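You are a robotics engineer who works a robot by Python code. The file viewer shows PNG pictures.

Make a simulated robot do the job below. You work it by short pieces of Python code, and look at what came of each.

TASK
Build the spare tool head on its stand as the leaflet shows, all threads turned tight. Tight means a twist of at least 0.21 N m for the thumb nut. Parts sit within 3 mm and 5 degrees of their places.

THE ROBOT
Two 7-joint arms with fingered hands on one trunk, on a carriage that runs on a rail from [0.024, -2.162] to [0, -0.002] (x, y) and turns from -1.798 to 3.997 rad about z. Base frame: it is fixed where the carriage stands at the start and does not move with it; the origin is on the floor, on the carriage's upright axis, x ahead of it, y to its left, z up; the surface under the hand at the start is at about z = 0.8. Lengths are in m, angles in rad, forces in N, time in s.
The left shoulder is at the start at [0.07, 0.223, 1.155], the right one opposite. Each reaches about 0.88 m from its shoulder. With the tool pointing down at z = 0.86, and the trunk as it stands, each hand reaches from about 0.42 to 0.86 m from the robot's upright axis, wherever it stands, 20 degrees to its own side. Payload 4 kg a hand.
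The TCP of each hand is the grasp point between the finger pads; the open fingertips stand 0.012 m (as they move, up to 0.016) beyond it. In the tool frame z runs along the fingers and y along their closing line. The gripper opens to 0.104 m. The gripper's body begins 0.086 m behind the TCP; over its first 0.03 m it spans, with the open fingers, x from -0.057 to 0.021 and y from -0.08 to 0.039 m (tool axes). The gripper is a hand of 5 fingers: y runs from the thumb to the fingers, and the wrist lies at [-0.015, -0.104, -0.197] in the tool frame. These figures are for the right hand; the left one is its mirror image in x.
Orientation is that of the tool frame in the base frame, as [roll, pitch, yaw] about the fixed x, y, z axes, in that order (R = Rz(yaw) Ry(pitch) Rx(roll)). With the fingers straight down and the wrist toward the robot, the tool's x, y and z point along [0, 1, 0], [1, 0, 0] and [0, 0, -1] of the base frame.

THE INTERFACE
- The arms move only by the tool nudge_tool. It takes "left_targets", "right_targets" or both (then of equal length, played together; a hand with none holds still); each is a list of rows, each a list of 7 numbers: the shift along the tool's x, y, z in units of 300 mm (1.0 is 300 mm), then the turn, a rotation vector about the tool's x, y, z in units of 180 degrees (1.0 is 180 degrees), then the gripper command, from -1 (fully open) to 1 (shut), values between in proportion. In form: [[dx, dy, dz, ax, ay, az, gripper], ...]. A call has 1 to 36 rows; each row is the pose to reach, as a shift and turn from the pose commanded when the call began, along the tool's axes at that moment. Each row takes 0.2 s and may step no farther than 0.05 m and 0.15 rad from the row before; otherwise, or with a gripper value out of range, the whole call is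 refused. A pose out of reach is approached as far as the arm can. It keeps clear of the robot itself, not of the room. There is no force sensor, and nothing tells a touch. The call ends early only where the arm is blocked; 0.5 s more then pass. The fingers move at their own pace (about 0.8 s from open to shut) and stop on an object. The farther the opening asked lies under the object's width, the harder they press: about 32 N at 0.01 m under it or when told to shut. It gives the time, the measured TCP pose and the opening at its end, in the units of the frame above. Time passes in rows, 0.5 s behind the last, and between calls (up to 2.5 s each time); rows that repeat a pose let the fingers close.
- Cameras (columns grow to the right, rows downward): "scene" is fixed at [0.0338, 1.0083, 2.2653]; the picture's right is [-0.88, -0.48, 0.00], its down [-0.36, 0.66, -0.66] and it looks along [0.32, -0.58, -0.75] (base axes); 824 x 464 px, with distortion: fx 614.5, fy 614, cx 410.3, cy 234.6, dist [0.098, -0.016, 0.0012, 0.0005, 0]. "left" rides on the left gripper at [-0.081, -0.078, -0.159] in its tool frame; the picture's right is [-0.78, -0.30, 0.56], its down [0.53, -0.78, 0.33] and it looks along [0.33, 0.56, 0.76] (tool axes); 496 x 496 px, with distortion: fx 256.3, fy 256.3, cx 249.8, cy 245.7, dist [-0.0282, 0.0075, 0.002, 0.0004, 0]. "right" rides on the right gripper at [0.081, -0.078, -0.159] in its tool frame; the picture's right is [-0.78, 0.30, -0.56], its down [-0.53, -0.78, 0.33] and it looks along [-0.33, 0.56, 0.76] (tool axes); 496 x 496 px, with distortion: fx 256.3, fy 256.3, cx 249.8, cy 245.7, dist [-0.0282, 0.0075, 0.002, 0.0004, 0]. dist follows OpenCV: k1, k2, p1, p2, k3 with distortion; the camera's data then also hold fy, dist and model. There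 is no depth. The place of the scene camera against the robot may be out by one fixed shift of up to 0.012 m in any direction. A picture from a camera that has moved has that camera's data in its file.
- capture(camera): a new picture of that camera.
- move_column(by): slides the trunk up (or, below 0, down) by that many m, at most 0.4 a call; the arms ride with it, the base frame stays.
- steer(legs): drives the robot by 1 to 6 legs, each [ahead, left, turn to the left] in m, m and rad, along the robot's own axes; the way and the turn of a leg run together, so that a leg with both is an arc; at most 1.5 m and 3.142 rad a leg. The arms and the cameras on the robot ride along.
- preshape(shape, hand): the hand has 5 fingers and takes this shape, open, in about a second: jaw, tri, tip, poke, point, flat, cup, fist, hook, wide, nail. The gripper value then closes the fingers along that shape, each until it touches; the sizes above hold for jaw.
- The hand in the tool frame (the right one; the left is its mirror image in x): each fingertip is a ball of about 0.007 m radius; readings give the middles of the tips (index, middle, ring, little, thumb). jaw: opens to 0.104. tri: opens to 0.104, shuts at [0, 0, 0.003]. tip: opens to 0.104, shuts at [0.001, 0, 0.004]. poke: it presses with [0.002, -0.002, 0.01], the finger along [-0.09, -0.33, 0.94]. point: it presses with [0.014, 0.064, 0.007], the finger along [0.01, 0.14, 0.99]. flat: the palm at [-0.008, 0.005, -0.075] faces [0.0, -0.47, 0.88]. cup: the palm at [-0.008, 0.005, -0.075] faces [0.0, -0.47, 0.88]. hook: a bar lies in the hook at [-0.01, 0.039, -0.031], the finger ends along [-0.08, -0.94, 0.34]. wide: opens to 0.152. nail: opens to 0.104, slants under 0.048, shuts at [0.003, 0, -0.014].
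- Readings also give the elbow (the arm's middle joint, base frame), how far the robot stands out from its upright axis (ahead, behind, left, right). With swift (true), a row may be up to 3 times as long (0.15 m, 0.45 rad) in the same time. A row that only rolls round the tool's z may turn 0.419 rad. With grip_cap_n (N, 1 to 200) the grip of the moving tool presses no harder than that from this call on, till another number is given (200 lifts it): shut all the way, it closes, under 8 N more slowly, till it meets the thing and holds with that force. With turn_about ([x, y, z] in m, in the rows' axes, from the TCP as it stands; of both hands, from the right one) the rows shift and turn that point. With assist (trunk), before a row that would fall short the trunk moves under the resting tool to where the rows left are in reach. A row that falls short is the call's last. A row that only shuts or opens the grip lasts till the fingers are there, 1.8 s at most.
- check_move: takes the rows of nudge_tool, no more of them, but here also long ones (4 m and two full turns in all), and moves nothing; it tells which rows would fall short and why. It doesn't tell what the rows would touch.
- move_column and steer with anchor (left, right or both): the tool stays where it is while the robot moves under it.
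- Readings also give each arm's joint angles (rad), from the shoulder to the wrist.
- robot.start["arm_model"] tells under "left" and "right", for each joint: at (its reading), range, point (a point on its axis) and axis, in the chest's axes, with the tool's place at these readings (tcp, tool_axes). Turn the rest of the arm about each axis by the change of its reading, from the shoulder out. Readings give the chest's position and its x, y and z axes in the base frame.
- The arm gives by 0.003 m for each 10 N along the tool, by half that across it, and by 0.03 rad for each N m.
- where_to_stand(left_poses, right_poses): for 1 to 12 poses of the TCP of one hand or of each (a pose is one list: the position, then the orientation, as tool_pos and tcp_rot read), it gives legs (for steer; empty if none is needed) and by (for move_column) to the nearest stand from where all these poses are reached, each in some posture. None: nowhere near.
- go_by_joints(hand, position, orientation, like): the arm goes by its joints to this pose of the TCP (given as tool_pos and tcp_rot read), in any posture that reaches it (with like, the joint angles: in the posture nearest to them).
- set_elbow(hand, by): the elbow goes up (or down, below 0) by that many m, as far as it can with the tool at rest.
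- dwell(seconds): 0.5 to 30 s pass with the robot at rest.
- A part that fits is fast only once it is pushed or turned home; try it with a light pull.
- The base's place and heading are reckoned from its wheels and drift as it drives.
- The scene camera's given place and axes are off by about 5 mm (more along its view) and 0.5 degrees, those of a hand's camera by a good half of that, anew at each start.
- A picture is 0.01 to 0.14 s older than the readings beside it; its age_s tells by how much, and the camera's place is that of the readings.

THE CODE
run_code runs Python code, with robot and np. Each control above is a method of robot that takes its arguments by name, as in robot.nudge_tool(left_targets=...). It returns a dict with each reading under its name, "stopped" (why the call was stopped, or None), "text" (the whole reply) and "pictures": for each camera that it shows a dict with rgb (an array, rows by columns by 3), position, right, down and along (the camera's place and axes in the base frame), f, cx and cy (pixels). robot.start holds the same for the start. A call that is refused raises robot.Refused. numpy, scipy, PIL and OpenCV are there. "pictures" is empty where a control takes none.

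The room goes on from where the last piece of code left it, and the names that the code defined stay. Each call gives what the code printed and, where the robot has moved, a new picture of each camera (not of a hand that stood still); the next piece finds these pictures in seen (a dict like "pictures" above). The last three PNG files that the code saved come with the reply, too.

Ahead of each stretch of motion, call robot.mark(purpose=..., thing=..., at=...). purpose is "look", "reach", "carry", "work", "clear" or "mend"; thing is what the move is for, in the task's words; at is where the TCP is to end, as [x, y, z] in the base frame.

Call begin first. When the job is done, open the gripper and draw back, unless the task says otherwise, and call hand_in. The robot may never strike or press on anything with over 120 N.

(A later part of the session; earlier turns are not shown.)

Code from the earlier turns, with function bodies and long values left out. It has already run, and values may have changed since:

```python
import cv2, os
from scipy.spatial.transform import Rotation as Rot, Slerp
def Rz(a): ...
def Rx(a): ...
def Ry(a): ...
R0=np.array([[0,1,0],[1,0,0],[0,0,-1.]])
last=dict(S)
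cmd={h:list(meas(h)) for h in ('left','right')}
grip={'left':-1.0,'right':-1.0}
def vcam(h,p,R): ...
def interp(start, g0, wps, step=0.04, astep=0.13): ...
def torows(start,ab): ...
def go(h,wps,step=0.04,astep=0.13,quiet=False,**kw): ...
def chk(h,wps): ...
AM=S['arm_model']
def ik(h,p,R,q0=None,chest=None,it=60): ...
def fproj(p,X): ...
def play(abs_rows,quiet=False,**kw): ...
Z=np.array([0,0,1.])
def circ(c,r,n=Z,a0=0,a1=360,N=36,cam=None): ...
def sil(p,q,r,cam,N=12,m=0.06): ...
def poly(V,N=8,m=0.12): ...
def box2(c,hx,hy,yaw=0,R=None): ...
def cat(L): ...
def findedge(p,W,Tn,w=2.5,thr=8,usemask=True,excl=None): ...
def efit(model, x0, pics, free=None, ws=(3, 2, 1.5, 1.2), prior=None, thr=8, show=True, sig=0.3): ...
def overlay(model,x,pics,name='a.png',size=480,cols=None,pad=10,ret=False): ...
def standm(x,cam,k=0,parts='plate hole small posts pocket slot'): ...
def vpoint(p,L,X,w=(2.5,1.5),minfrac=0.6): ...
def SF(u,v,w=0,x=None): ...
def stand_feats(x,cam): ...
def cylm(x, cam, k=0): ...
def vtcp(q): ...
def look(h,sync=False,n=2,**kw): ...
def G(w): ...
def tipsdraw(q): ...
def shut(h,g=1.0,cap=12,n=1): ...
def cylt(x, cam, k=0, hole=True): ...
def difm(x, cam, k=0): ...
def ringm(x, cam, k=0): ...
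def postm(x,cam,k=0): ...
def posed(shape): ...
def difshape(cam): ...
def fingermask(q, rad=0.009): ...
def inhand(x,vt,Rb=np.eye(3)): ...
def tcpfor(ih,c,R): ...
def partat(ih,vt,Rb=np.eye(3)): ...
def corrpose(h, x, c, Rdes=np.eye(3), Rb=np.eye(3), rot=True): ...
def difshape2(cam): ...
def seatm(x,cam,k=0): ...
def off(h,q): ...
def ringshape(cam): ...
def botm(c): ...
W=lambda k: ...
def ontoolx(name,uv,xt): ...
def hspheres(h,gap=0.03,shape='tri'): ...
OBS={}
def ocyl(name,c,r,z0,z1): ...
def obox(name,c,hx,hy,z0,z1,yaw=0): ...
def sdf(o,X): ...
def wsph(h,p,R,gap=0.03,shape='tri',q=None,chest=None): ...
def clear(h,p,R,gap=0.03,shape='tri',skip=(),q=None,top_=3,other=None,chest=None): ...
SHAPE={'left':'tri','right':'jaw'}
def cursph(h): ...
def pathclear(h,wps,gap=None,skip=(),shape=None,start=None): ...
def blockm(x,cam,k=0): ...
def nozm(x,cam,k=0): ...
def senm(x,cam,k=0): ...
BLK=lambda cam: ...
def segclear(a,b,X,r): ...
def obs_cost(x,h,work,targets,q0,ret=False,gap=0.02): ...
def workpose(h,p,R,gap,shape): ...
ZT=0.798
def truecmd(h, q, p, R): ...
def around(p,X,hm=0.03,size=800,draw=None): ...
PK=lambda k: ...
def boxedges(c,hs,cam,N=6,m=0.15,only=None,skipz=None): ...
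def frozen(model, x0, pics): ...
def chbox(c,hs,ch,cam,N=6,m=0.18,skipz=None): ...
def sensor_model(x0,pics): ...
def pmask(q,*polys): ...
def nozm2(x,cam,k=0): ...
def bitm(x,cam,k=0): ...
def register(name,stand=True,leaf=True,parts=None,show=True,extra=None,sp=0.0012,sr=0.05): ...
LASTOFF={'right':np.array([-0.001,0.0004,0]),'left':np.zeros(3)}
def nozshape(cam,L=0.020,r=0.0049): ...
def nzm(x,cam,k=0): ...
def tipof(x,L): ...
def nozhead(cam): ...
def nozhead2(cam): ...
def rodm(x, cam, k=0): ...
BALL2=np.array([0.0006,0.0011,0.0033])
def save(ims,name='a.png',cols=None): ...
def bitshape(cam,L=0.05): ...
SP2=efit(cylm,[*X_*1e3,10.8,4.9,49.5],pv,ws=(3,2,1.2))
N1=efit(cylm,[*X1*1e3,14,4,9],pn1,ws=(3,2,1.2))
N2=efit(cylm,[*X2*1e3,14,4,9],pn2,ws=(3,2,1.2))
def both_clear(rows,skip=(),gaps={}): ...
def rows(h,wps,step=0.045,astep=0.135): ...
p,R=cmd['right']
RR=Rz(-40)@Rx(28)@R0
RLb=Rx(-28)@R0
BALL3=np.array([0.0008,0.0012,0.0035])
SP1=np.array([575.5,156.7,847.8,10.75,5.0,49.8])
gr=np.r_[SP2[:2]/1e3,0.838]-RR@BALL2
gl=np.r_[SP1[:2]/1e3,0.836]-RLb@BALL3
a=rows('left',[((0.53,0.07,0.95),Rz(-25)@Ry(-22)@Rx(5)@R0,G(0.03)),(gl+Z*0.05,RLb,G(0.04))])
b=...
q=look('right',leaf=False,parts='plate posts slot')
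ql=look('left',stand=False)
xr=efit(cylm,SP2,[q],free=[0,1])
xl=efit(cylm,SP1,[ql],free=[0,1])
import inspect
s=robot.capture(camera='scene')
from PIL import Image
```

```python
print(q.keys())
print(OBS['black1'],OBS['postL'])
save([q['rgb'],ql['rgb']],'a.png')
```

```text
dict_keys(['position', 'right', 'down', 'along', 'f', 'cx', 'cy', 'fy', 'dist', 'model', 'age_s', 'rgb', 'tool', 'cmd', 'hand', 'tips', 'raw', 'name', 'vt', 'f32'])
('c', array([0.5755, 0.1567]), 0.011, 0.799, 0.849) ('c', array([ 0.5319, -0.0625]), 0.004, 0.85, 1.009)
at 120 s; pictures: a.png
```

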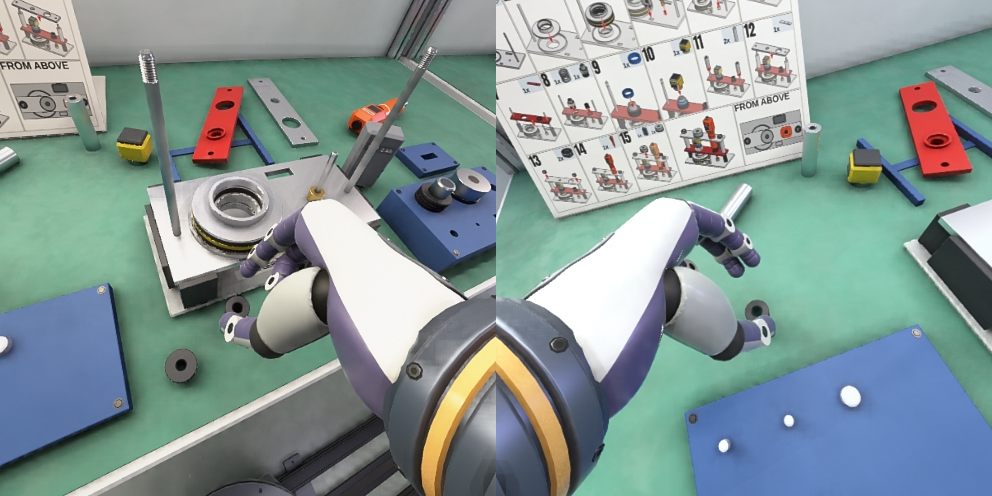

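```python
pr,Rr_=truecmd('right',q,gr,RR);pl,Rl_=truecmd('left',ql,gl,RLb)
robot.mark(purpose='reach',thing='black spacers',at=[float(v) for v in gr])
rw={'right':rows('right',[(pr+[0,0,0.012],Rr_,None,0.02),(pr,Rr_,None,0.012)]),'left':rows('left',[(pl+[0,0,0.012],Rl_,None,0.02),(pl,Rl_,None,0.012)])}
both_clear(rw,skip=('black1','black2'))
r=play(rw)
q=look('right',leaf=False,parts='plate small posts pocket slot');ql=look('left',parts='plate small posts pocket slot')
X2=np.array([443.7,-92.5,847.5,10.75,5,49.8,0,0]);X1=np.array([575.8,156.8,847.8,10.75,5,49.8,0,0])
save([around(q,X2[:3]/1e3-[0,0,0.01],0.04,700,draw=tipsdraw(q)+[cat(cylt(X2,q['position']))[0]]),around(ql,X1[:3]/1e3-[0,0,0.01],0.04,700,draw=tipsdraw(ql)+[cat(cylt(X1,ql['position']))[0]])],'a.png')
```

```text
rows {'right': 3, 'left': 3} [(4.5, 'right', 'stand', 'index', 1), (11.2, 'left', 'tray', 'thumb', 2), (13.0, 'right', 'ringlight', 'index', 1), (21.5, 'left', 'table', 'middle', 2), (28.4, 'right', 'table', 'thumb', 2), (29.8, 'right', 'nut1', 'thumb', 2), (41.7, 'right', 'sensor', 'index', 1)] {'right': np.float64(0.0001), 'left': np.float64(0.0001)} {'right': [0.7, 0.7, -1.3, 2.3, 0.1, -1.8, 2.2], 'left': [1.4, 1.0, -1.9, 1.9, 0.8, -0.5, 1.5]}
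right pos [ 0.4427 -0.0962  0.84  ] err mm [ 0.  -2.6 -0.5] rot err deg [0.18 0.25 0.3 ] gap 0.0284 t 121.3
left pos [0.5757 0.1555 0.8408] err mm [ 3.3 -2.2  3.1] rot err deg [ 0.02 -0.18  0.19] gap 0.0377 t 121.3
r48 reg: leaf 0 edges 149 med px 0.12 d mm [-0.4  1.5 -0.1] sd [0.15 0.12 0.21]
  vis tcp [440.9 -94.5 839.7] vis-cmd [-1.8 -0.9 -0.7] [0.14 0.41 0.38]
l45 reg: leaf 32 edges 4 med px 0.05 d mm [-0.1 -0.3 -0.2] sd [0.24 0.31 0.23]
  vis tcp [574.8 158.  840.3] vis-cmd [2.4 0.4 2.6] [-0.02 -0.19  0.09]
at 121 s; pictures: scene, right, left, a.png
```

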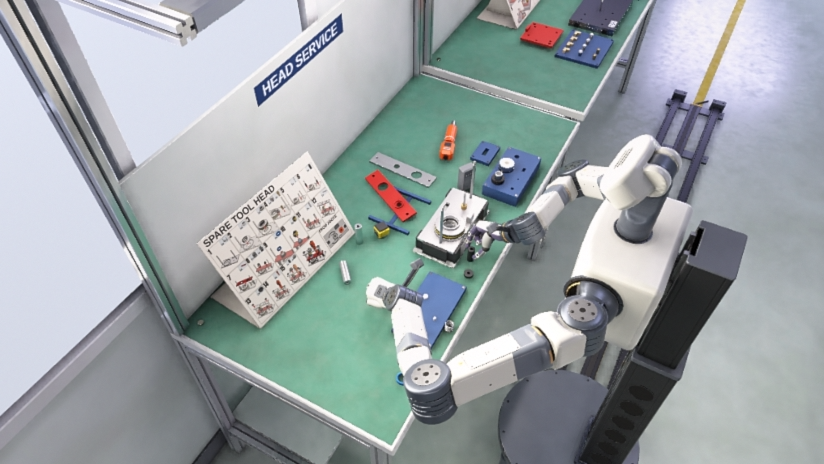

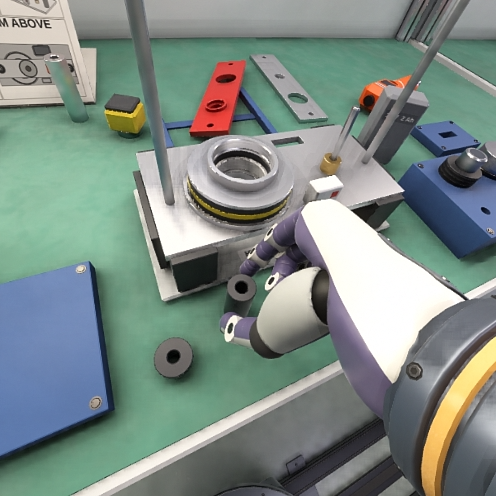

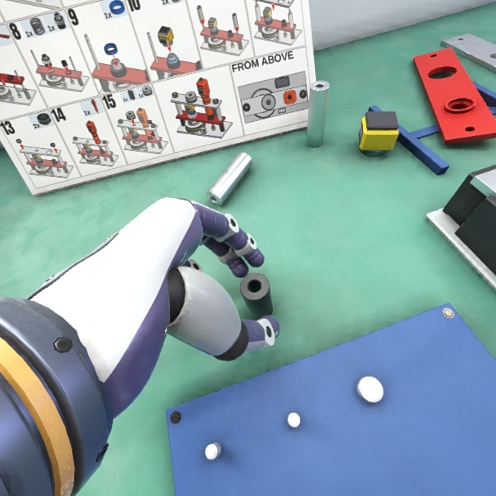

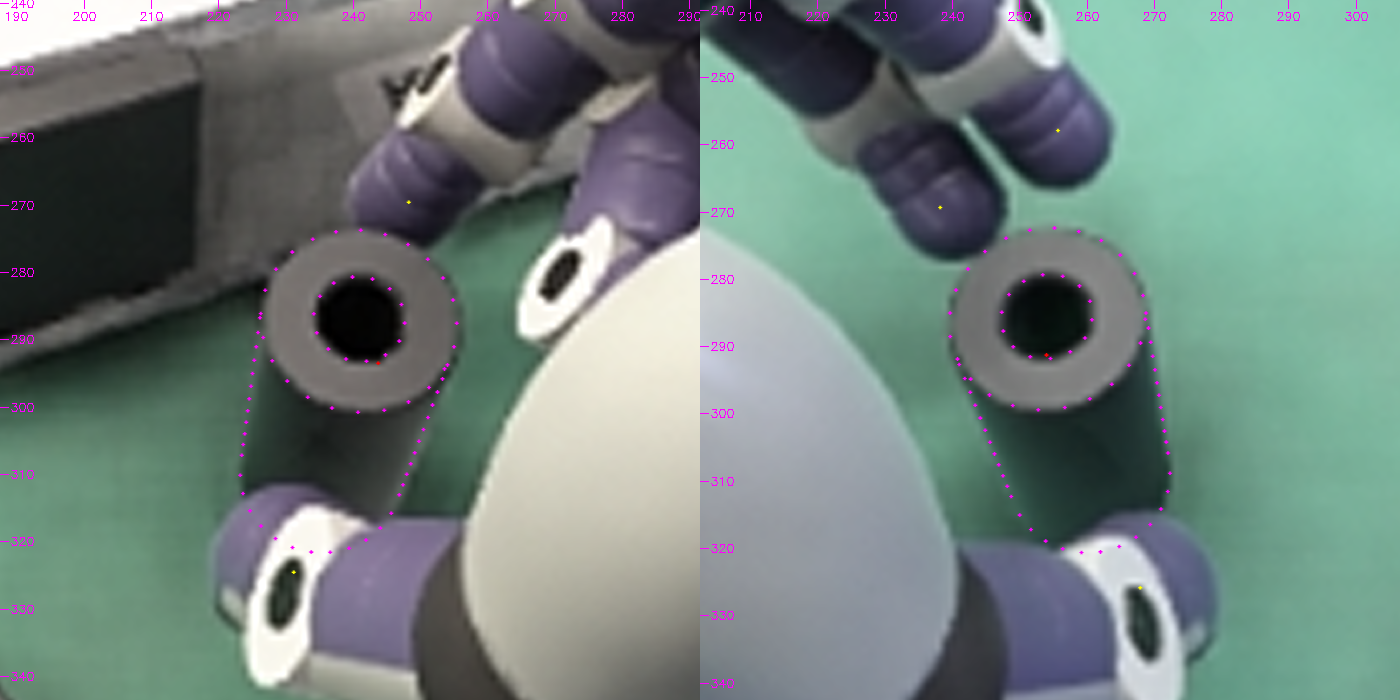

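```python
pr,Rr_=truecmd('right',q,gr,RR);pl,Rl_=cmd['left']
r=play({'right':[(pr,cmd['right'][1],G(0.026)),(pr,cmd['right'][1],1.0),(pr,cmd['right'][1],1.0)],'left':[(pl,Rl_,G(0.03)),(pl,Rl_,1.0),(pl,Rl_,1.0)]},grip_cap_n=12)
for h in('right','left'): print(np.array(last[h+'_fingertips'])[[0,1,4]].round(4).tolist())
q=look('right',leaf=False,parts='plate small posts pocket slot');ql=look('left',parts='plate small posts pocket slot')
save([around(q,X2[:3]/1e3-[0,0,0.01],0.04,700,draw=tipsdraw(q)+[cat(cylt(X2,q['position']))[0]]),around(ql,X1[:3]/1e3-[0,0,0.01],0.04,700,draw=tipsdraw(ql)+[cat(cylt(X1,ql['position']))[0]])],'a.png')
```

```text
right pos [ 0.4421 -0.0941  0.8409] err mm [-1.2 -1.8 -0.5] rot err deg [0.18 0.25 0.3 ] gap 0.0154 t 123.2
left pos [0.5757 0.1557 0.8408] err mm [ 3.3 -2.   3.1] rot err deg [ 0.02 -0.18  0.3 ] gap 0.0155 t 123.2
[[-0.0005, 0.014, 0.0044], [-0.0085, -0.0033, -0.0557], [0.0, -0.0171, 0.0029]]
[[-0.0092, 0.0122, 0.0035], [0.0089, 0.0138, 0.0037], [0.0006, -0.0159, 0.0027]]
r49 reg: leaf 0 edges 149 med px 0.14 d mm [-1.2  0.2 -0.2] sd [0.15 0.11 0.21]
  vis tcp [441.  -93.2 840.9] vis-cmd [-2.3 -0.9 -0.5] [0.13 0.4  0.38]
l46 reg: leaf 32 edges 4 med px 0.05 d mm [-0.1 -0.2 -0.1] sd [0.24 0.31 0.23]
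  vis tcp [574.8 158.3 840.4] vis-cmd [2.4 0.6 2.7] [ 0.02 -0.2   0.13]
at 123 s; pictures: scene, right, left, a.png
```

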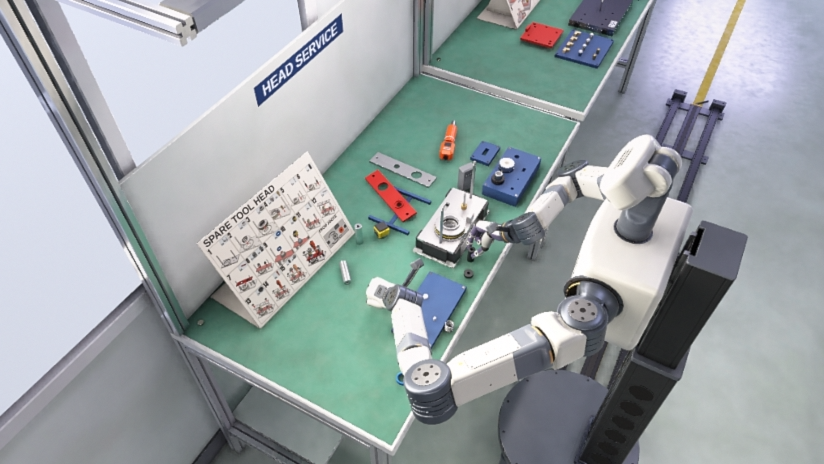

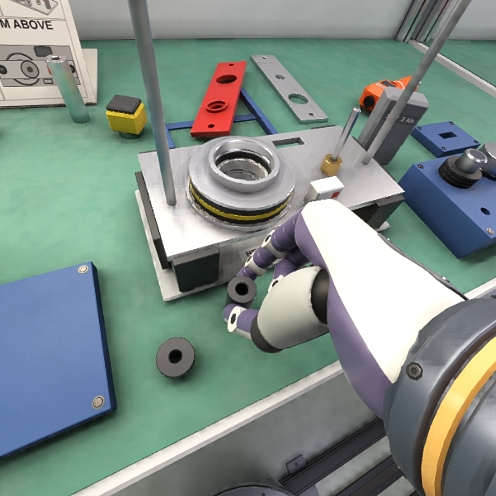

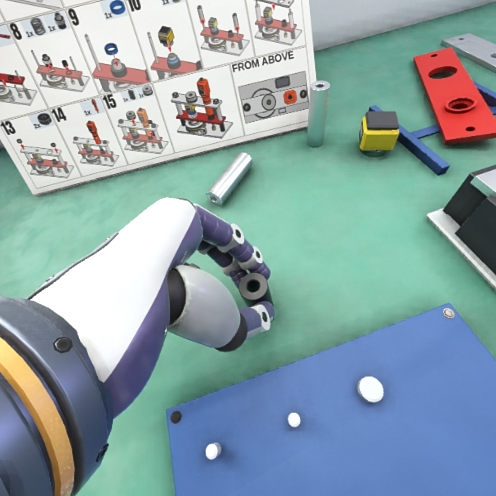

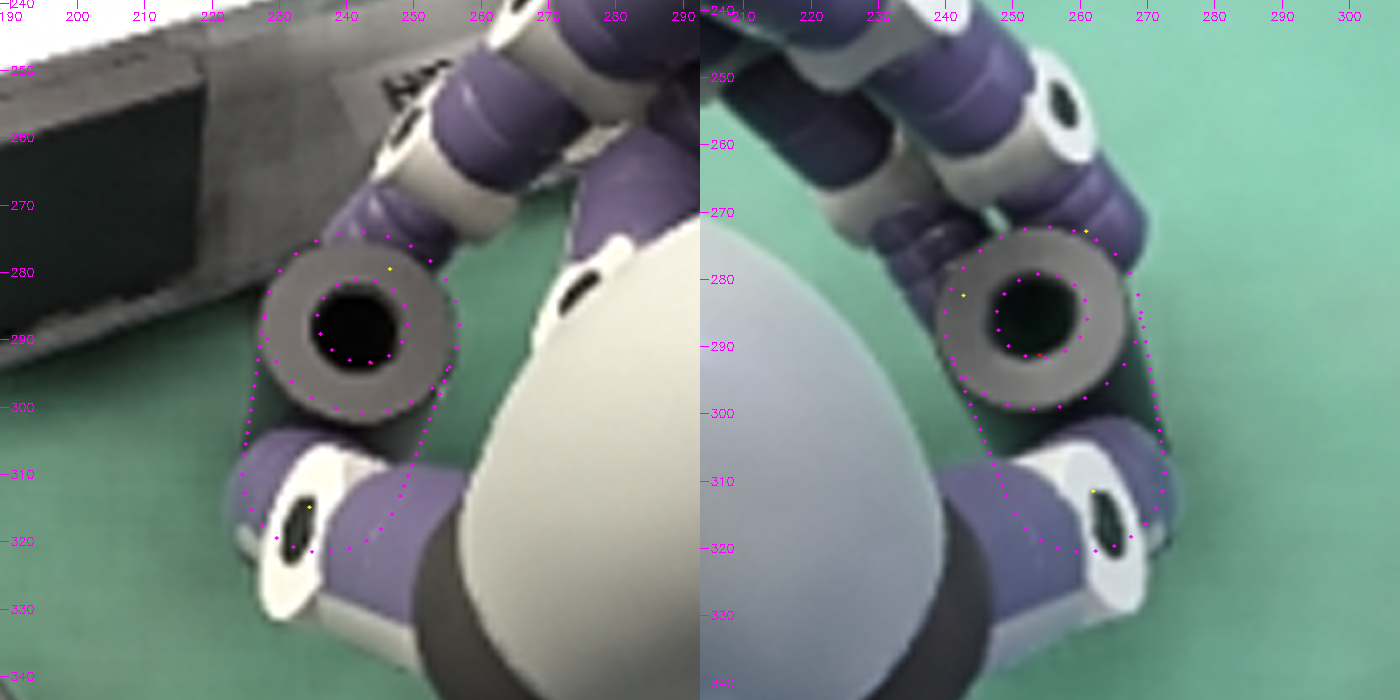

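```python
def cylshape(r,rh,L,hole=True,bot=80):
    def sh(cam):
        c=np.zeros(3);b=np.array([0,0,-L]);o=[]
        if cam[2]>0:
            o=[circ(c,r,Z,N=24)]+([circ(c,rh,Z,N=14)] if hole else [])
        else: o=[circ(c,r,Z,a0=-bot,a1=bot,N=12,cam=cam)]
        return o+[circ(b,r,Z,a0=-bot,a1=bot,N=12,cam=cam)]+sil(c,b,r,cam,12)
    return sh
spm=posed(cylshape(0.01075,0.005,0.0498))()
xr=efit(spm,np.r_[X2[:3],0,0,0],[fingermask(q)],free=[0,1],ws=(2,1.5,1.2));xl=efit(spm,np.r_[X1[:3],0,0,0],[fingermask(ql)],free=[0,1],ws=(2,1.5,1.2))
IHr=inhand(xr,q['vt']);IHl=inhand(xl,ql['vt'])
PLt=np.r_[SF(0,62.1)[:2],1.0085];PRt=np.r_[SF(0,-150.3)[:2],1.0085];print(PLt,PRt)
tr,Rtr=tcpfor(IHr,PRt+[0,0,0.0498+0.012],Rz(40));tl,Rtl=tcpfor(IHl,PLt+[0,0,0.0498+0.012],np.eye(3));print(tr,tl)
rw={'right':rows('right',[(cmd['right'][0]+[-0.002,0,0.02],cmd['right'][1],None,0.02),([0.435,-0.105,0.92],Rz(-33)@Rx(28)@R0,None),([0.455,-0.19,1.03],Rz(-15)@Rx(28)@R0,None),([0.50,-0.25,1.07],Rz(-4)@Rx(28)@R0,None),(tr+[0.001,0,0],Rtr,None,0.025)]),
    'left':rows('left',[(cmd['left'][0]+[0,0,0.02],cmd['left'][1],None,0.02),([0.57,0.15,0.92],RLb,None),([0.555,0.07,1.03],RLb,None),([0.538,-0.02,1.07],RLb,None),(tl-[0.002,0,0.002],Rtl,None,0.025)])}
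both_clear(rw,skip=('black1','black2'),gaps={'right':0.018,'left':0.018})
for h,p,R in(('right',tr,Rtr),('left',tl,Rtl)):
    v=vcam(h,p,R);print(h,v['position'],fproj(v,np.array([PLt,PRt,PLt+[0,0,0.06],PRt+[0,0,0.06]])).round())
```

```text
fit [442.92 -91.59 847.5    0.     0.     0.  ] 
 sd [0.08 0.08 0.   0.   0.   0.  ] n [36] med px 0.21
fit [576.18 157.54 847.8    0.     0.     0.  ] 
 sd [0.11 0.08 0.   0.   0.   0.  ] n [28] med px 0.41
[ 0.532  -0.0623  1.0085] [ 0.5339 -0.2747  1.0085]
[ 0.5335 -0.2772  1.0637] [ 0.5306 -0.0616  1.0629]
rows {'right': 12, 'left': 12} [(9.5, 'right', 'stand', 'index', 0), (14.7, 'right', 'ringlight', 'index', 0), (22.3, 'left', 'tray', 'thumb', 0), (28.1, 'left', 'table', 'middle', 0), (32.6, 'right', 'table', 'thumb', 0), (35.6, 'right', 'nut1', 'thumb', 0), (36.0, 'left', 'postL', 'middle', 11)] {'right': np.float64(0.0128), 'left': np.float64(0.0002)} {'right': [0.9, 1.1, -0.4, 2.0, 1.4, -1.3, 0.8], 'left': [1.9, 0.5, -1.7, 2.0, 1.1, -1.1, 1.8]}
right [ 0.4563 -0.2803  1.2425] [[ 35. 244.]
 [237. 315.]
 [ -7. 203.]
 [244. 289.]]
left [ 0.4523 -0.0587  1.2412] [[260. 315.]
 [461. 241.]
 [253. 288.]
 [502. 200.]]
at 123 s; pictures: none, as the robot has not moved
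```

```python
r=robot.check_move(right_targets=torows(cmd['right'],rw['right']),left_targets=torows(cmd['left'],rw['left']));print(r['text'])
print(np.array(AM['right']['range']).round(2))
qq=np.array(last['right_joint angles'])
for p,R,g in rw['right']:
    qq,e=ik('right',p,R,qq);print(p.round(3),qq.round(2),round(e,4))
print({k:v for k,v in last.items() if 'chest' in k or 'column' in k or 'trunk' in k})
```

```text
right hand would fall short: row 5, 6, 7 (row 5: joint 4 at its end (1 is at the shoulder); short by 0.024 m and 0.052 rad; another posture of the arm reaches the last pose; with assist the robot looks for a place from which the rows are in reach)
left fingertips at the last pose, as now bent (base frame): [[0.544, -0.075, 1.063], [0.545, -0.059, 1.054], [0.524, -0.015, 1.104], [0.524, -0.002, 1.104], [0.515, -0.067, 1.059]]
right fingertips at the last pose, as now bent (base frame): [[0.548, -0.277, 1.06], [0.532, -0.313, 1.109], [0.528, -0.331, 1.108], [0.527, -0.344, 1.108], [0.517, -0.278, 1.061]]
[[-1.15  2.97]
 [-0.4   2.57]
 [-2.57  2.57]
 [ 0.03  2.51]
 [-2.86  2.86]
 [-2.01  2.01]
 [-3.    3.  ]]
[ 0.442 -0.092  0.851] [ 0.72  0.65 -1.27  2.36  0.1  -1.82  2.17] 0.0
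[ 0.441 -0.092  0.861] [ 0.74  0.64 -1.25  2.38  0.12 -1.84  2.16] 0.0
[ 0.438 -0.099  0.891] [ 0.78  0.69 -1.2   2.44  0.22 -1.84  2.1 ] 0.0
[ 0.435 -0.105  0.92 ] [ 0.82  0.71 -1.11  2.48  0.34 -1.84  2.03] 0.0043
[ 0.44  -0.126  0.948] [ 0.83  0.8  -0.96  2.48  0.51 -1.74  1.9 ] 0.012
[ 0.445 -0.148  0.975] [ 0.84  0.91 -0.82  2.48  0.69 -1.64  1.77] 0.0117
[ 0.45  -0.169  1.002] [ 0.86  1.03 -0.71  2.48  0.86 -1.54  1.66] 0.0042
[ 0.455 -0.19   1.03 ] [ 0.88  1.14 -0.61  2.45  1.04 -1.44  1.53] 0.0
[ 0.478 -0.22   1.05 ] [ 0.88  1.21 -0.56  2.31  1.21 -1.32  1.29] 0.0
[ 0.5  -0.25  1.07] [ 0.92  1.23 -0.53  2.15  1.38 -1.28  1.03] 0.0
[ 0.517 -0.264  1.067] [ 0.92  1.21 -0.53  2.06  1.41 -1.27  0.91] 0.0
[ 0.534 -0.277  1.064] [ 0.93  1.18 -0.54  1.96  1.45 -1.26  0.8 ] 0.0
{'trunk travel left (down, up)': [-0.65, 0.29], 'chest position': [-0.0002, -0.0017, 1.1558], 'chest axes': [[1.0, 0.0, 0.0], [0.0, 1.0, 0.0], [0.0, 0.0, 1.0]]}
at 123 s; pictures: scene
```

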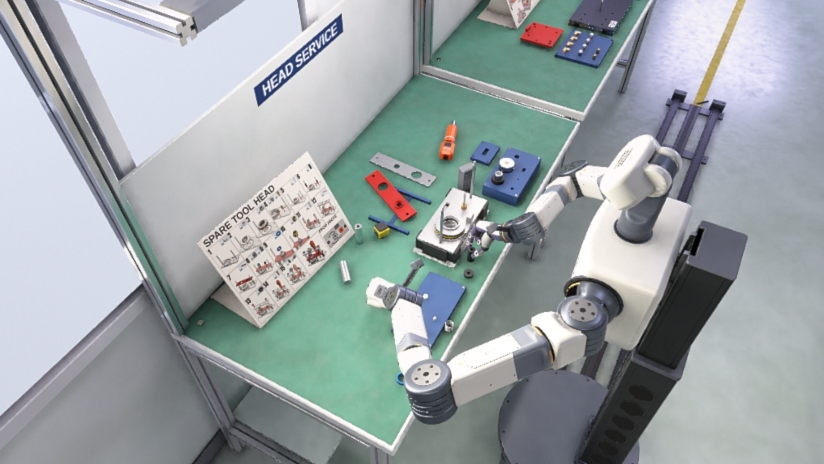

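```python
def partclear(h,ab,IH,S,skip=()):
    # S: spheres (x,y,z,r) in the part frame
    best={};prev=cmd[h]
    for i,(p,R,g) in enumerate(ab):
        for t in(0.33,0.67,1):
            pp=prev[0]*(1-t)+p*t;RR_=prev[1]@Rot.from_rotvec(Rot.from_matrix(prev[1].T@R).as_rotvec()*t).as_matrix()
            X=pp+RR_@IH[0]+S[:,:3]@(RR_@IH[1]).T
            for k,o in OBS.items():
                if k in skip: continue
                d=float((sdf(o,X)-S[:,3]).min())
                if k not in best or d<best[k][0]/1e3: best[k]=(round(d*1e3,1),k,i)
        prev=(p,R)
    print(h,'part clearance',sorted(best.values())[:5])
def okmove(rw):
    r=robot.check_move(**{h+'_targets':torows(cmd[h],v+[v[-1]]*(max(map(len,rw.values()))-len(v))) for h,v in rw.items()})
    t='\n'.join(l for l in r['text'].split('\n') if 'fingertips' not in l);print(t);return 'short' not in t
SPS=np.array([[0,0,-z,0.011] for z in np.linspace(0.005,0.045,6)])
rw['right']=rows('right',[(cmd['right'][0]+[-0.001,0,0.02],cmd['right'][1],None,0.02),([0.45,-0.10,0.905],Rz(-32)@Rx(28)@R0,None),([0.475,-0.125,0.965],Rz(-19)@Rx(28)@R0,None),([0.495,-0.2,1.045],Rz(-7)@Rx(28)@R0,None),([0.518,-0.255,1.068],Rz(-2)@Rx(28)@R0,None),(tr+[0.001,0,0],Rtr,None,0.025)])
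both_clear(rw,skip=('black1','black2'),gaps={'right':0.018,'left':0.018})
partclear('right',rw['right'],IHr,SPS,('black2','table'));partclear('left',rw['left'],IHl,SPS,('black1','table'))
if okmove(rw):
    robot.mark(purpose='carry',thing='black spacers',at=[float(v) for v in tr])
    r=play(rw)
    q=look('right',parts='plate small posts pocket slot');ql=look('left',parts='plate small posts pocket slot')
    del OBS['black1'],OBS['black2']
```

```text
rows {'right': 13, 'left': 12} [(9.3, 'right', 'stand', 'index', 0), (14.5, 'right', 'ringlight', 'index', 0), (22.3, 'left', 'tray', 'thumb', 0), (28.1, 'left', 'table', 'middle', 0), (32.6, 'right', 'table', 'thumb', 0), (35.6, 'right', 'nut1', 'thumb', 0), (36.0, 'left', 'postL', 'middle', 11)] {'right': np.float64(0.0001), 'left': np.float64(0.0002)} {'right': [1.1, 1.2, -0.7, 2.0, 1.5, -1.2, 0.8], 'left': [1.9, 0.5, -1.7, 2.0, 1.1, -1.1, 1.8]}
right part clearance [(5.3, 'postR', 12), (13.9, 'stand', 3), (14.3, 'ringlight', 4), (36.9, 'nut1', 0), (57.9, 'sensor', 5)]
left part clearance [(3.3, 'postL', 11), (37.3, 'tray', 1), (125.3, 'ringlight', 11), (157.0, 'stand', 11), (159.8, 'spring', 1)]
every row is in reach
right pos [ 0.5329 -0.2804  1.0633] err mm [-1.6 -3.2 -0.4] rot err deg [-0.15 -0.03 -0.06] gap 0.0153 t 126.3
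left pos [ 0.532  -0.0667  1.0618] err mm [ 3.4 -5.1  0.9] rot err deg [-0.    0.02  0.17] gap 0.0149 t 126.3
r50 reg: leaf 73 edges 166 med px 0.08 d mm [-0.6  0.1 -0.9] sd [0.16 0.15 0.25]
  vis tcp [ 532.9 -280.7 1062.9] vis-cmd [-1.6 -3.5 -0.8] [-0.08  0.1   0.04]
l47 reg: leaf 41 edges 158 med px 0.08 d mm [ 0.2 -0.1  0.8] sd [0.2  0.21 0.22]
  vis tcp [ 531.5  -64.9 1062.6] vis-cmd [ 2.9 -3.3  1.7] [-0.02 -0.    0.11]
at 126 s; pictures: scene, right, left
```

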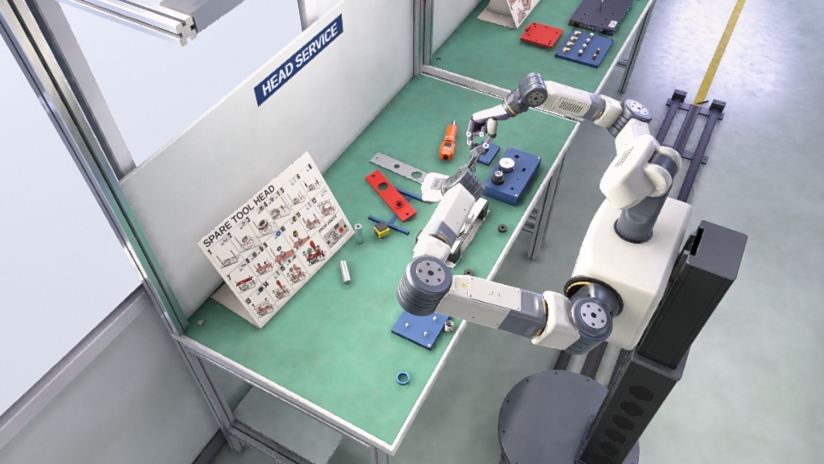

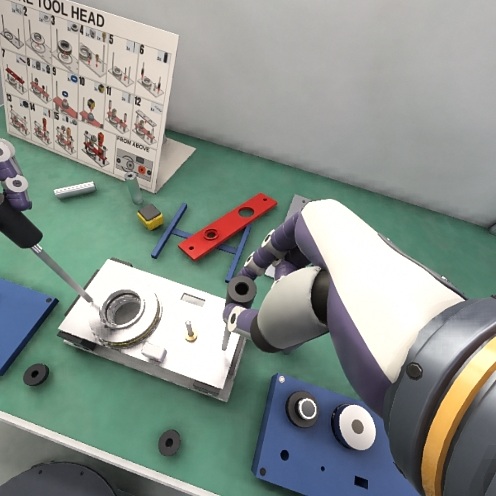

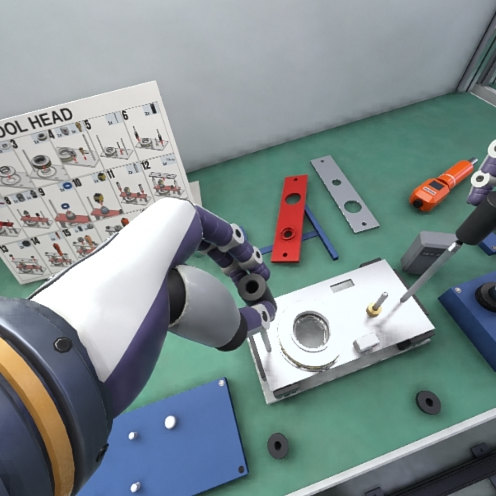

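```python
xr0=partat(IHr,q['vt']);xl0=partat(IHl,ql['vt']);print(xr0.round(1),xl0.round(1))
def postc(P,cam): return cat([circ(P,0.0032,Z,N=10)]+sil(P-[0,0,0.014],P-[0,0,0.15],0.00395,cam,20))[0]
save([around(q,PRt+[0,0,0.035],0.045,700,draw=[cat(spm(xr0,q['position']))[0],(postc(PRt,q['position']),(0,255,255))]),around(ql,PRt+[0,0,0.015],0.055,700,draw=[cat(spm(xr0,ql['position']))[0],(postc(PRt,ql['position']),(0,255,255))]),
 around(ql,PLt+[0,0,0.035],0.045,700,draw=[cat(spm(xl0,ql['position']))[0],(postc(PLt,ql['position']),(0,255,255))]),around(q,PLt+[0,0,0.015],0.055,700,draw=[cat(spm(xl0,q['position']))[0],(postc(PLt,q['position']),(0,255,255))])],'a.png',2)
```

```text
[ 533.3 -278.2 1069.5   -0.     0.1   40. ] [ 532.9  -65.7 1070.    -0.    -0.     0.1]
at 126 s; pictures: a.png
```

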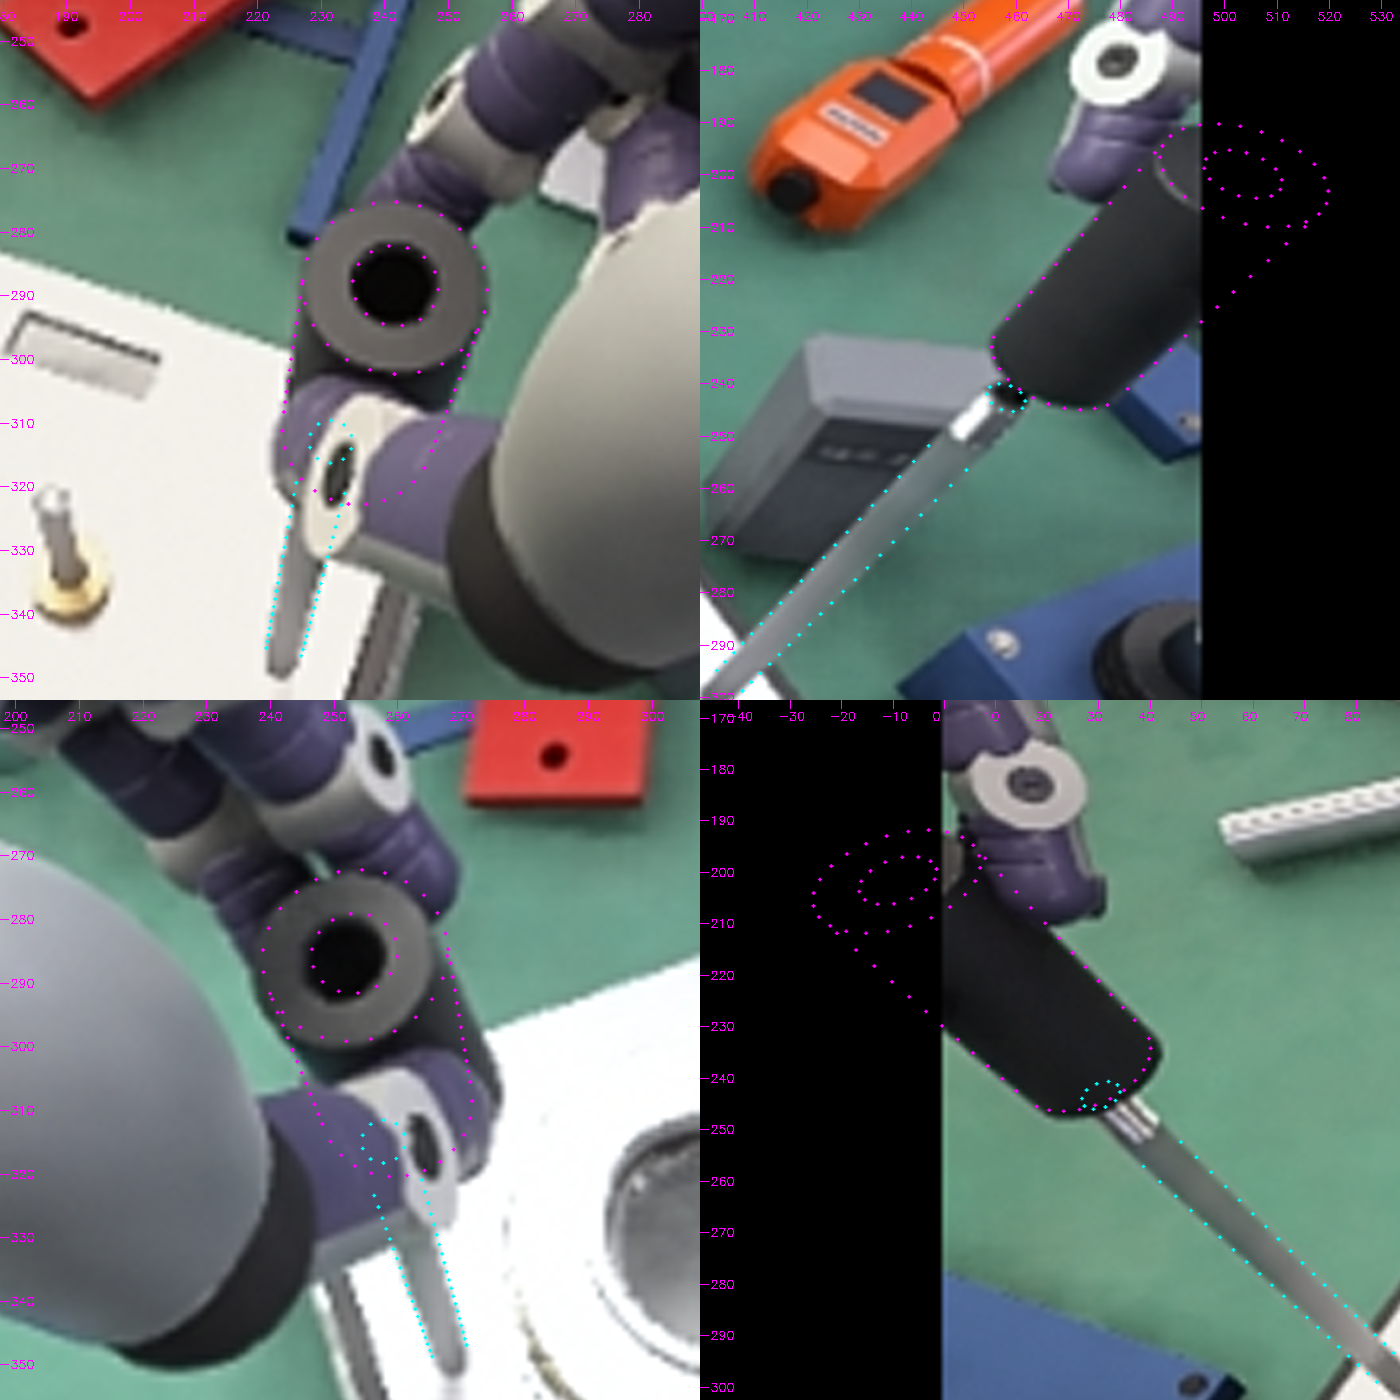

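```python
def cp(q): 
    d=dict(q);d.pop('mask',None);return d
def only(q,*polys):
    d=cp(q);m=np.ones(q['rgb'].shape[:2],np.uint8)
    for P in polys: cv2.fillPoly(m,[np.array(P,np.int32)],0)
    d['mask']=m;return d
qa=only(q,[(222,270),(259,270),(258,296),(251,307),(238,304),(228,305),(222,309)]);qb=only(ql,[(450,250),(450,228),(480,205),(490,195),(494,200),(494,250)])
xr=efit(spm,xr0,[qa,qb],free=[0,1,2,3,4],ws=(2,1.5,1.2),prior=[3,3,1,5,5,1])
qc=only(ql,[(235,268),(270,268),(274,285),(280,308),(275,310),(266,299),(250,302),(235,300)]);qd=only(q,[(2,215),(24,209),(50,230),(45,242),(34,238),(30,252),(2,250)])
xl1=xl0.copy();xl1[3]=-5
xl=efit(spm,xl1,[qc,qd],free=[0,1,2,3,4],ws=(3,2,1.5,1.2),prior=[3,3,1,5,5,1])
print(tipof(xr,0.0498),tipof(xl,0.0498))
save(overlay(spm,xr,[qa,qb],ret=True,size=600)+overlay(spm,xl,[qc,qd],ret=True,size=600),'a.png',2)
```

```text
fit [ 533.48 -278.21 1069.57    0.02    0.03   40.04] 
 sd [0.08 0.06 0.13 0.16 0.15 0.  ] n [58, 25] med px 0.16
fit [ 532.48  -64.06 1070.4    -6.88    0.77    0.11] 
 sd [0.1  0.06 0.17 0.15 0.16 0.  ] n [55, 21] med px 0.13
[ 533.479  -278.2082 1069.5215] [ 532.484   -64.0685 1070.3497]
at 126 s; pictures: a.png
```

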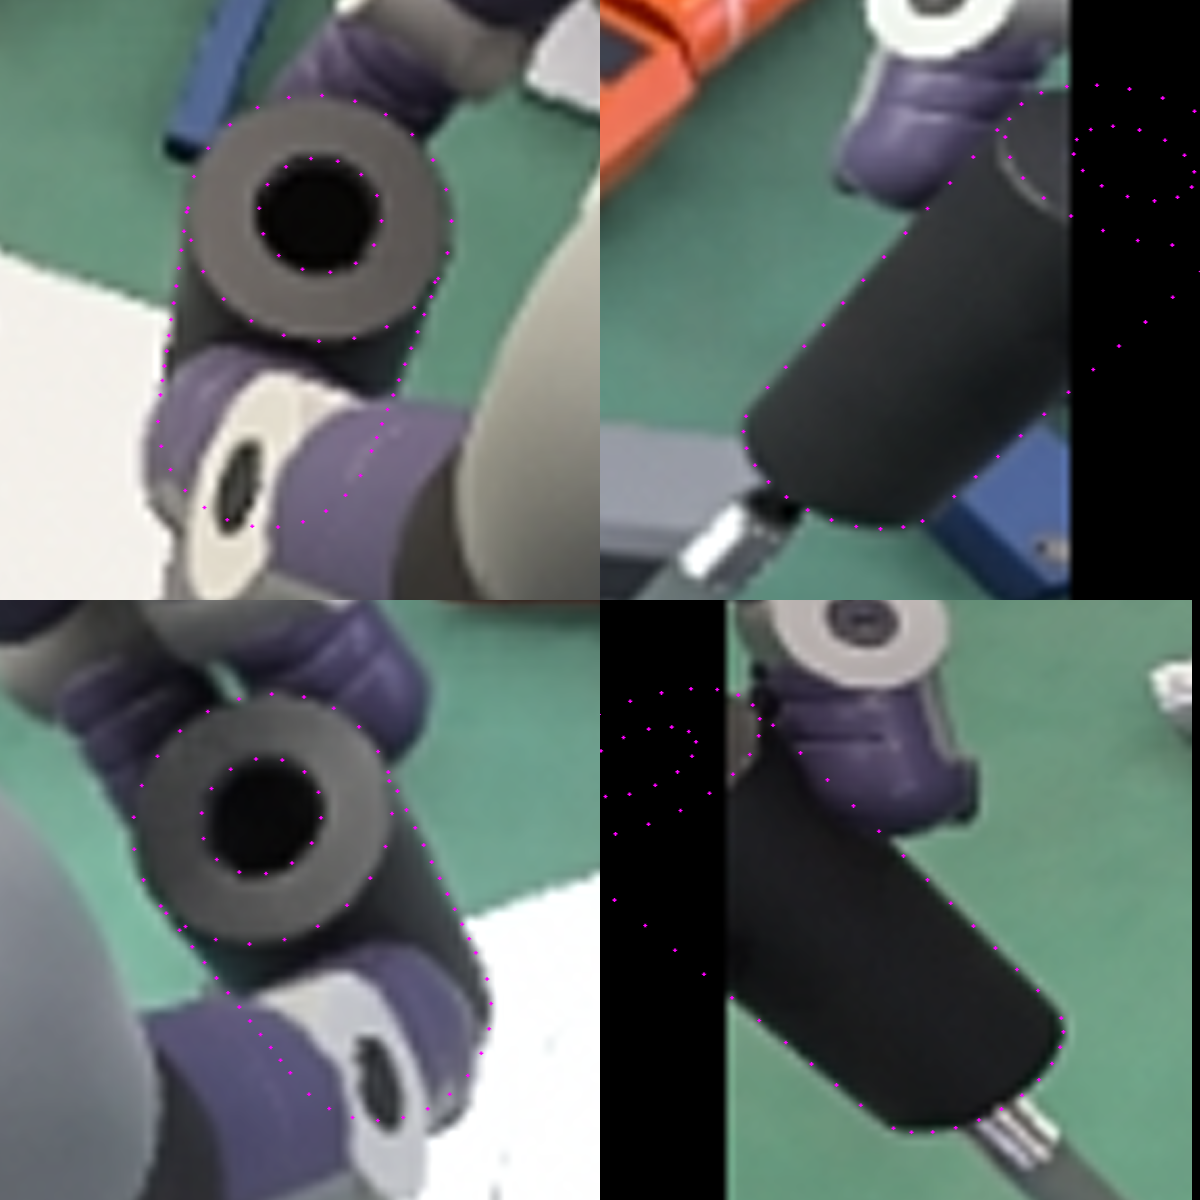

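```python
IHr=inhand(xr,q['vt']);IHl=inhand(xl,ql['vt'])
def upright(x,Rb=np.eye(3)):
    # the nearest orientation with the part's axis vertical
    R=Rot.from_rotvec(np.radians(x[3:6])).as_matrix()@Rb;n=R[:,2];ax=np.cross(n,Z);a=np.arcsin(np.linalg.norm(ax))
    return Rot.from_rotvec(ax/(np.linalg.norm(ax)+1e-12)*a).as_matrix()@R
pr,Rr_=corrpose('right',xr,PRt+[0,0,0.0498+0.003],upright(xr));pl,Rl_=corrpose('left',xl,PLt+[0,0,0.0498+0.003],upright(xl))
for h,p,R,IH,P in(('right',pr,Rr_,IHr,PRt),('left',pl,Rl_,IHl,PLt)):
    t,Rt=tcpfor(IH,np.r_[P[:2],0.8553+0.0498],R@IH[1]);print(h,t,clear(h,t,Rt,0.018,SHAPE[h],top_=5),clear(h,t,Rt,0.034,SHAPE[h],top_=5))
r=play({'right':rows('right',[(pr,Rr_,None,0.01)]),'left':rows('left',[(pl,Rl_,None,0.01)])})
q=look('right',parts='plate small posts pocket slot');ql=look('left',parts='plate small posts pocket slot')
def meas_sp():
    global xr,xl
    xr0=partat(IHr,q['vt']);xl0=partat(IHl,ql['vt'])
    qa=only(q,[(222,270),(259,270),(258,296),(251,307),(238,304),(228,305),(222,309)]);qc=only(ql,[(235,268),(270,268),(274,285),(280,308),(275,310),(266,299),(250,302),(235,300)])
    qb=cp(ql);qd=cp(q)
    xr=efit(spm,xr0,[qa,qb],free=[0,1,2,3,4],ws=(1.5,1.2),prior=[2,2,0.5,1,1,1]);xl=efit(spm,xl0,[qc,qd],free=[0,1,2,3,4],ws=(1.5,1.2),prior=[2,2,0.5,1,1,1])
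    print('bottoms - post tops',(tipof(xr,49.8)-PRt*1e3).round(1),(tipof(xl,49.8)-PLt*1e3).round(1))
    save([around(a,tipof(x,25)/1e3,0.05,700,draw=[cat(spm(x,a['position']))[0],(postc(P,a['position']),(0,255,255))]) for a,x,P in((q,xr,PRt),(ql,xr,PRt),(ql,xl,PLt),(q,xl,PLt))],'a.png',2)
meas_sp()
```

```text
right [ 0.5333 -0.2772  0.8984] [(2.8, 'postR', 'index'), (23.4, 'ctrl', 'little'), (30.1, 'stand', 'thumb'), (39.2, 'bit', 'index'), (41.0, 'nozzle', 'index')] [(10.8, 'postR', 'index'), (23.4, 'ctrl', 'little'), (30.2, 'stand', 'thumb'), (42.1, 'bit', 'index'), (43.5, 'nozzle', 'index')]
left [ 0.5311 -0.0623  0.8972] [(2.8, 'ringlight', 'index'), (3.3, 'postL', 'thumb'), (25.7, 'stand', 'middle'), (80.8, 'tray', 'middle'), (82.0, 'table', 'middle')] [(4.9, 'ringlight', 'index'), (6.3, 'postL', 'palm'), (25.9, 'stand', 'middle'), (82.2, 'table', 'middle'), (83.2, 'tray', 'middle')]
right pos [ 0.5357 -0.2773  1.0558] err mm [ 0.7 -3.6  0.4] rot err deg [-0.2   0.11 -0.06] gap 0.0153 t 127.6
left pos [ 0.5298 -0.0648  1.0531] err mm [ 1.6 -6.   1. ] rot err deg [-0.18  0.3   0.06] gap 0.0149 t 127.6
r51 reg: leaf 71 edges 162 med px 0.08 d mm [ 0.3 -0.9 -0.7] sd [0.16 0.15 0.25]
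  vis tcp [ 534.1 -277.  1055.4] vis-cmd [-0.8 -3.2 -0. ] [-0.13  0.12 -0.04]
l48 reg: leaf 41 edges 174 med px 0.1 d mm [-0.4 -0.3  0.1] sd [0.18 0.19 0.21]
  vis tcp [ 530.5  -63.3 1053.8] vis-cmd [ 2.3 -4.5  1.7] [-0.06  0.26  0.2 ]
fit [ 534.94 -274.36 1061.66   -0.22    0.16   39.96] 
 sd [0.09 0.06 0.18 0.18 0.18 0.  ] n [58, 18] med px 0.18
fit [ 531.6   -62.82 1061.29   -0.22   -0.15    0.2 ] 
 sd [0.08 0.06 0.13 0.14 0.14 0.  ] n [55, 31] med px 0.14
bottoms - post tops [0.9 0.1 3.4] [-0.3 -0.7  3. ]
at 128 s; pictures: scene, right, left, a.png
```

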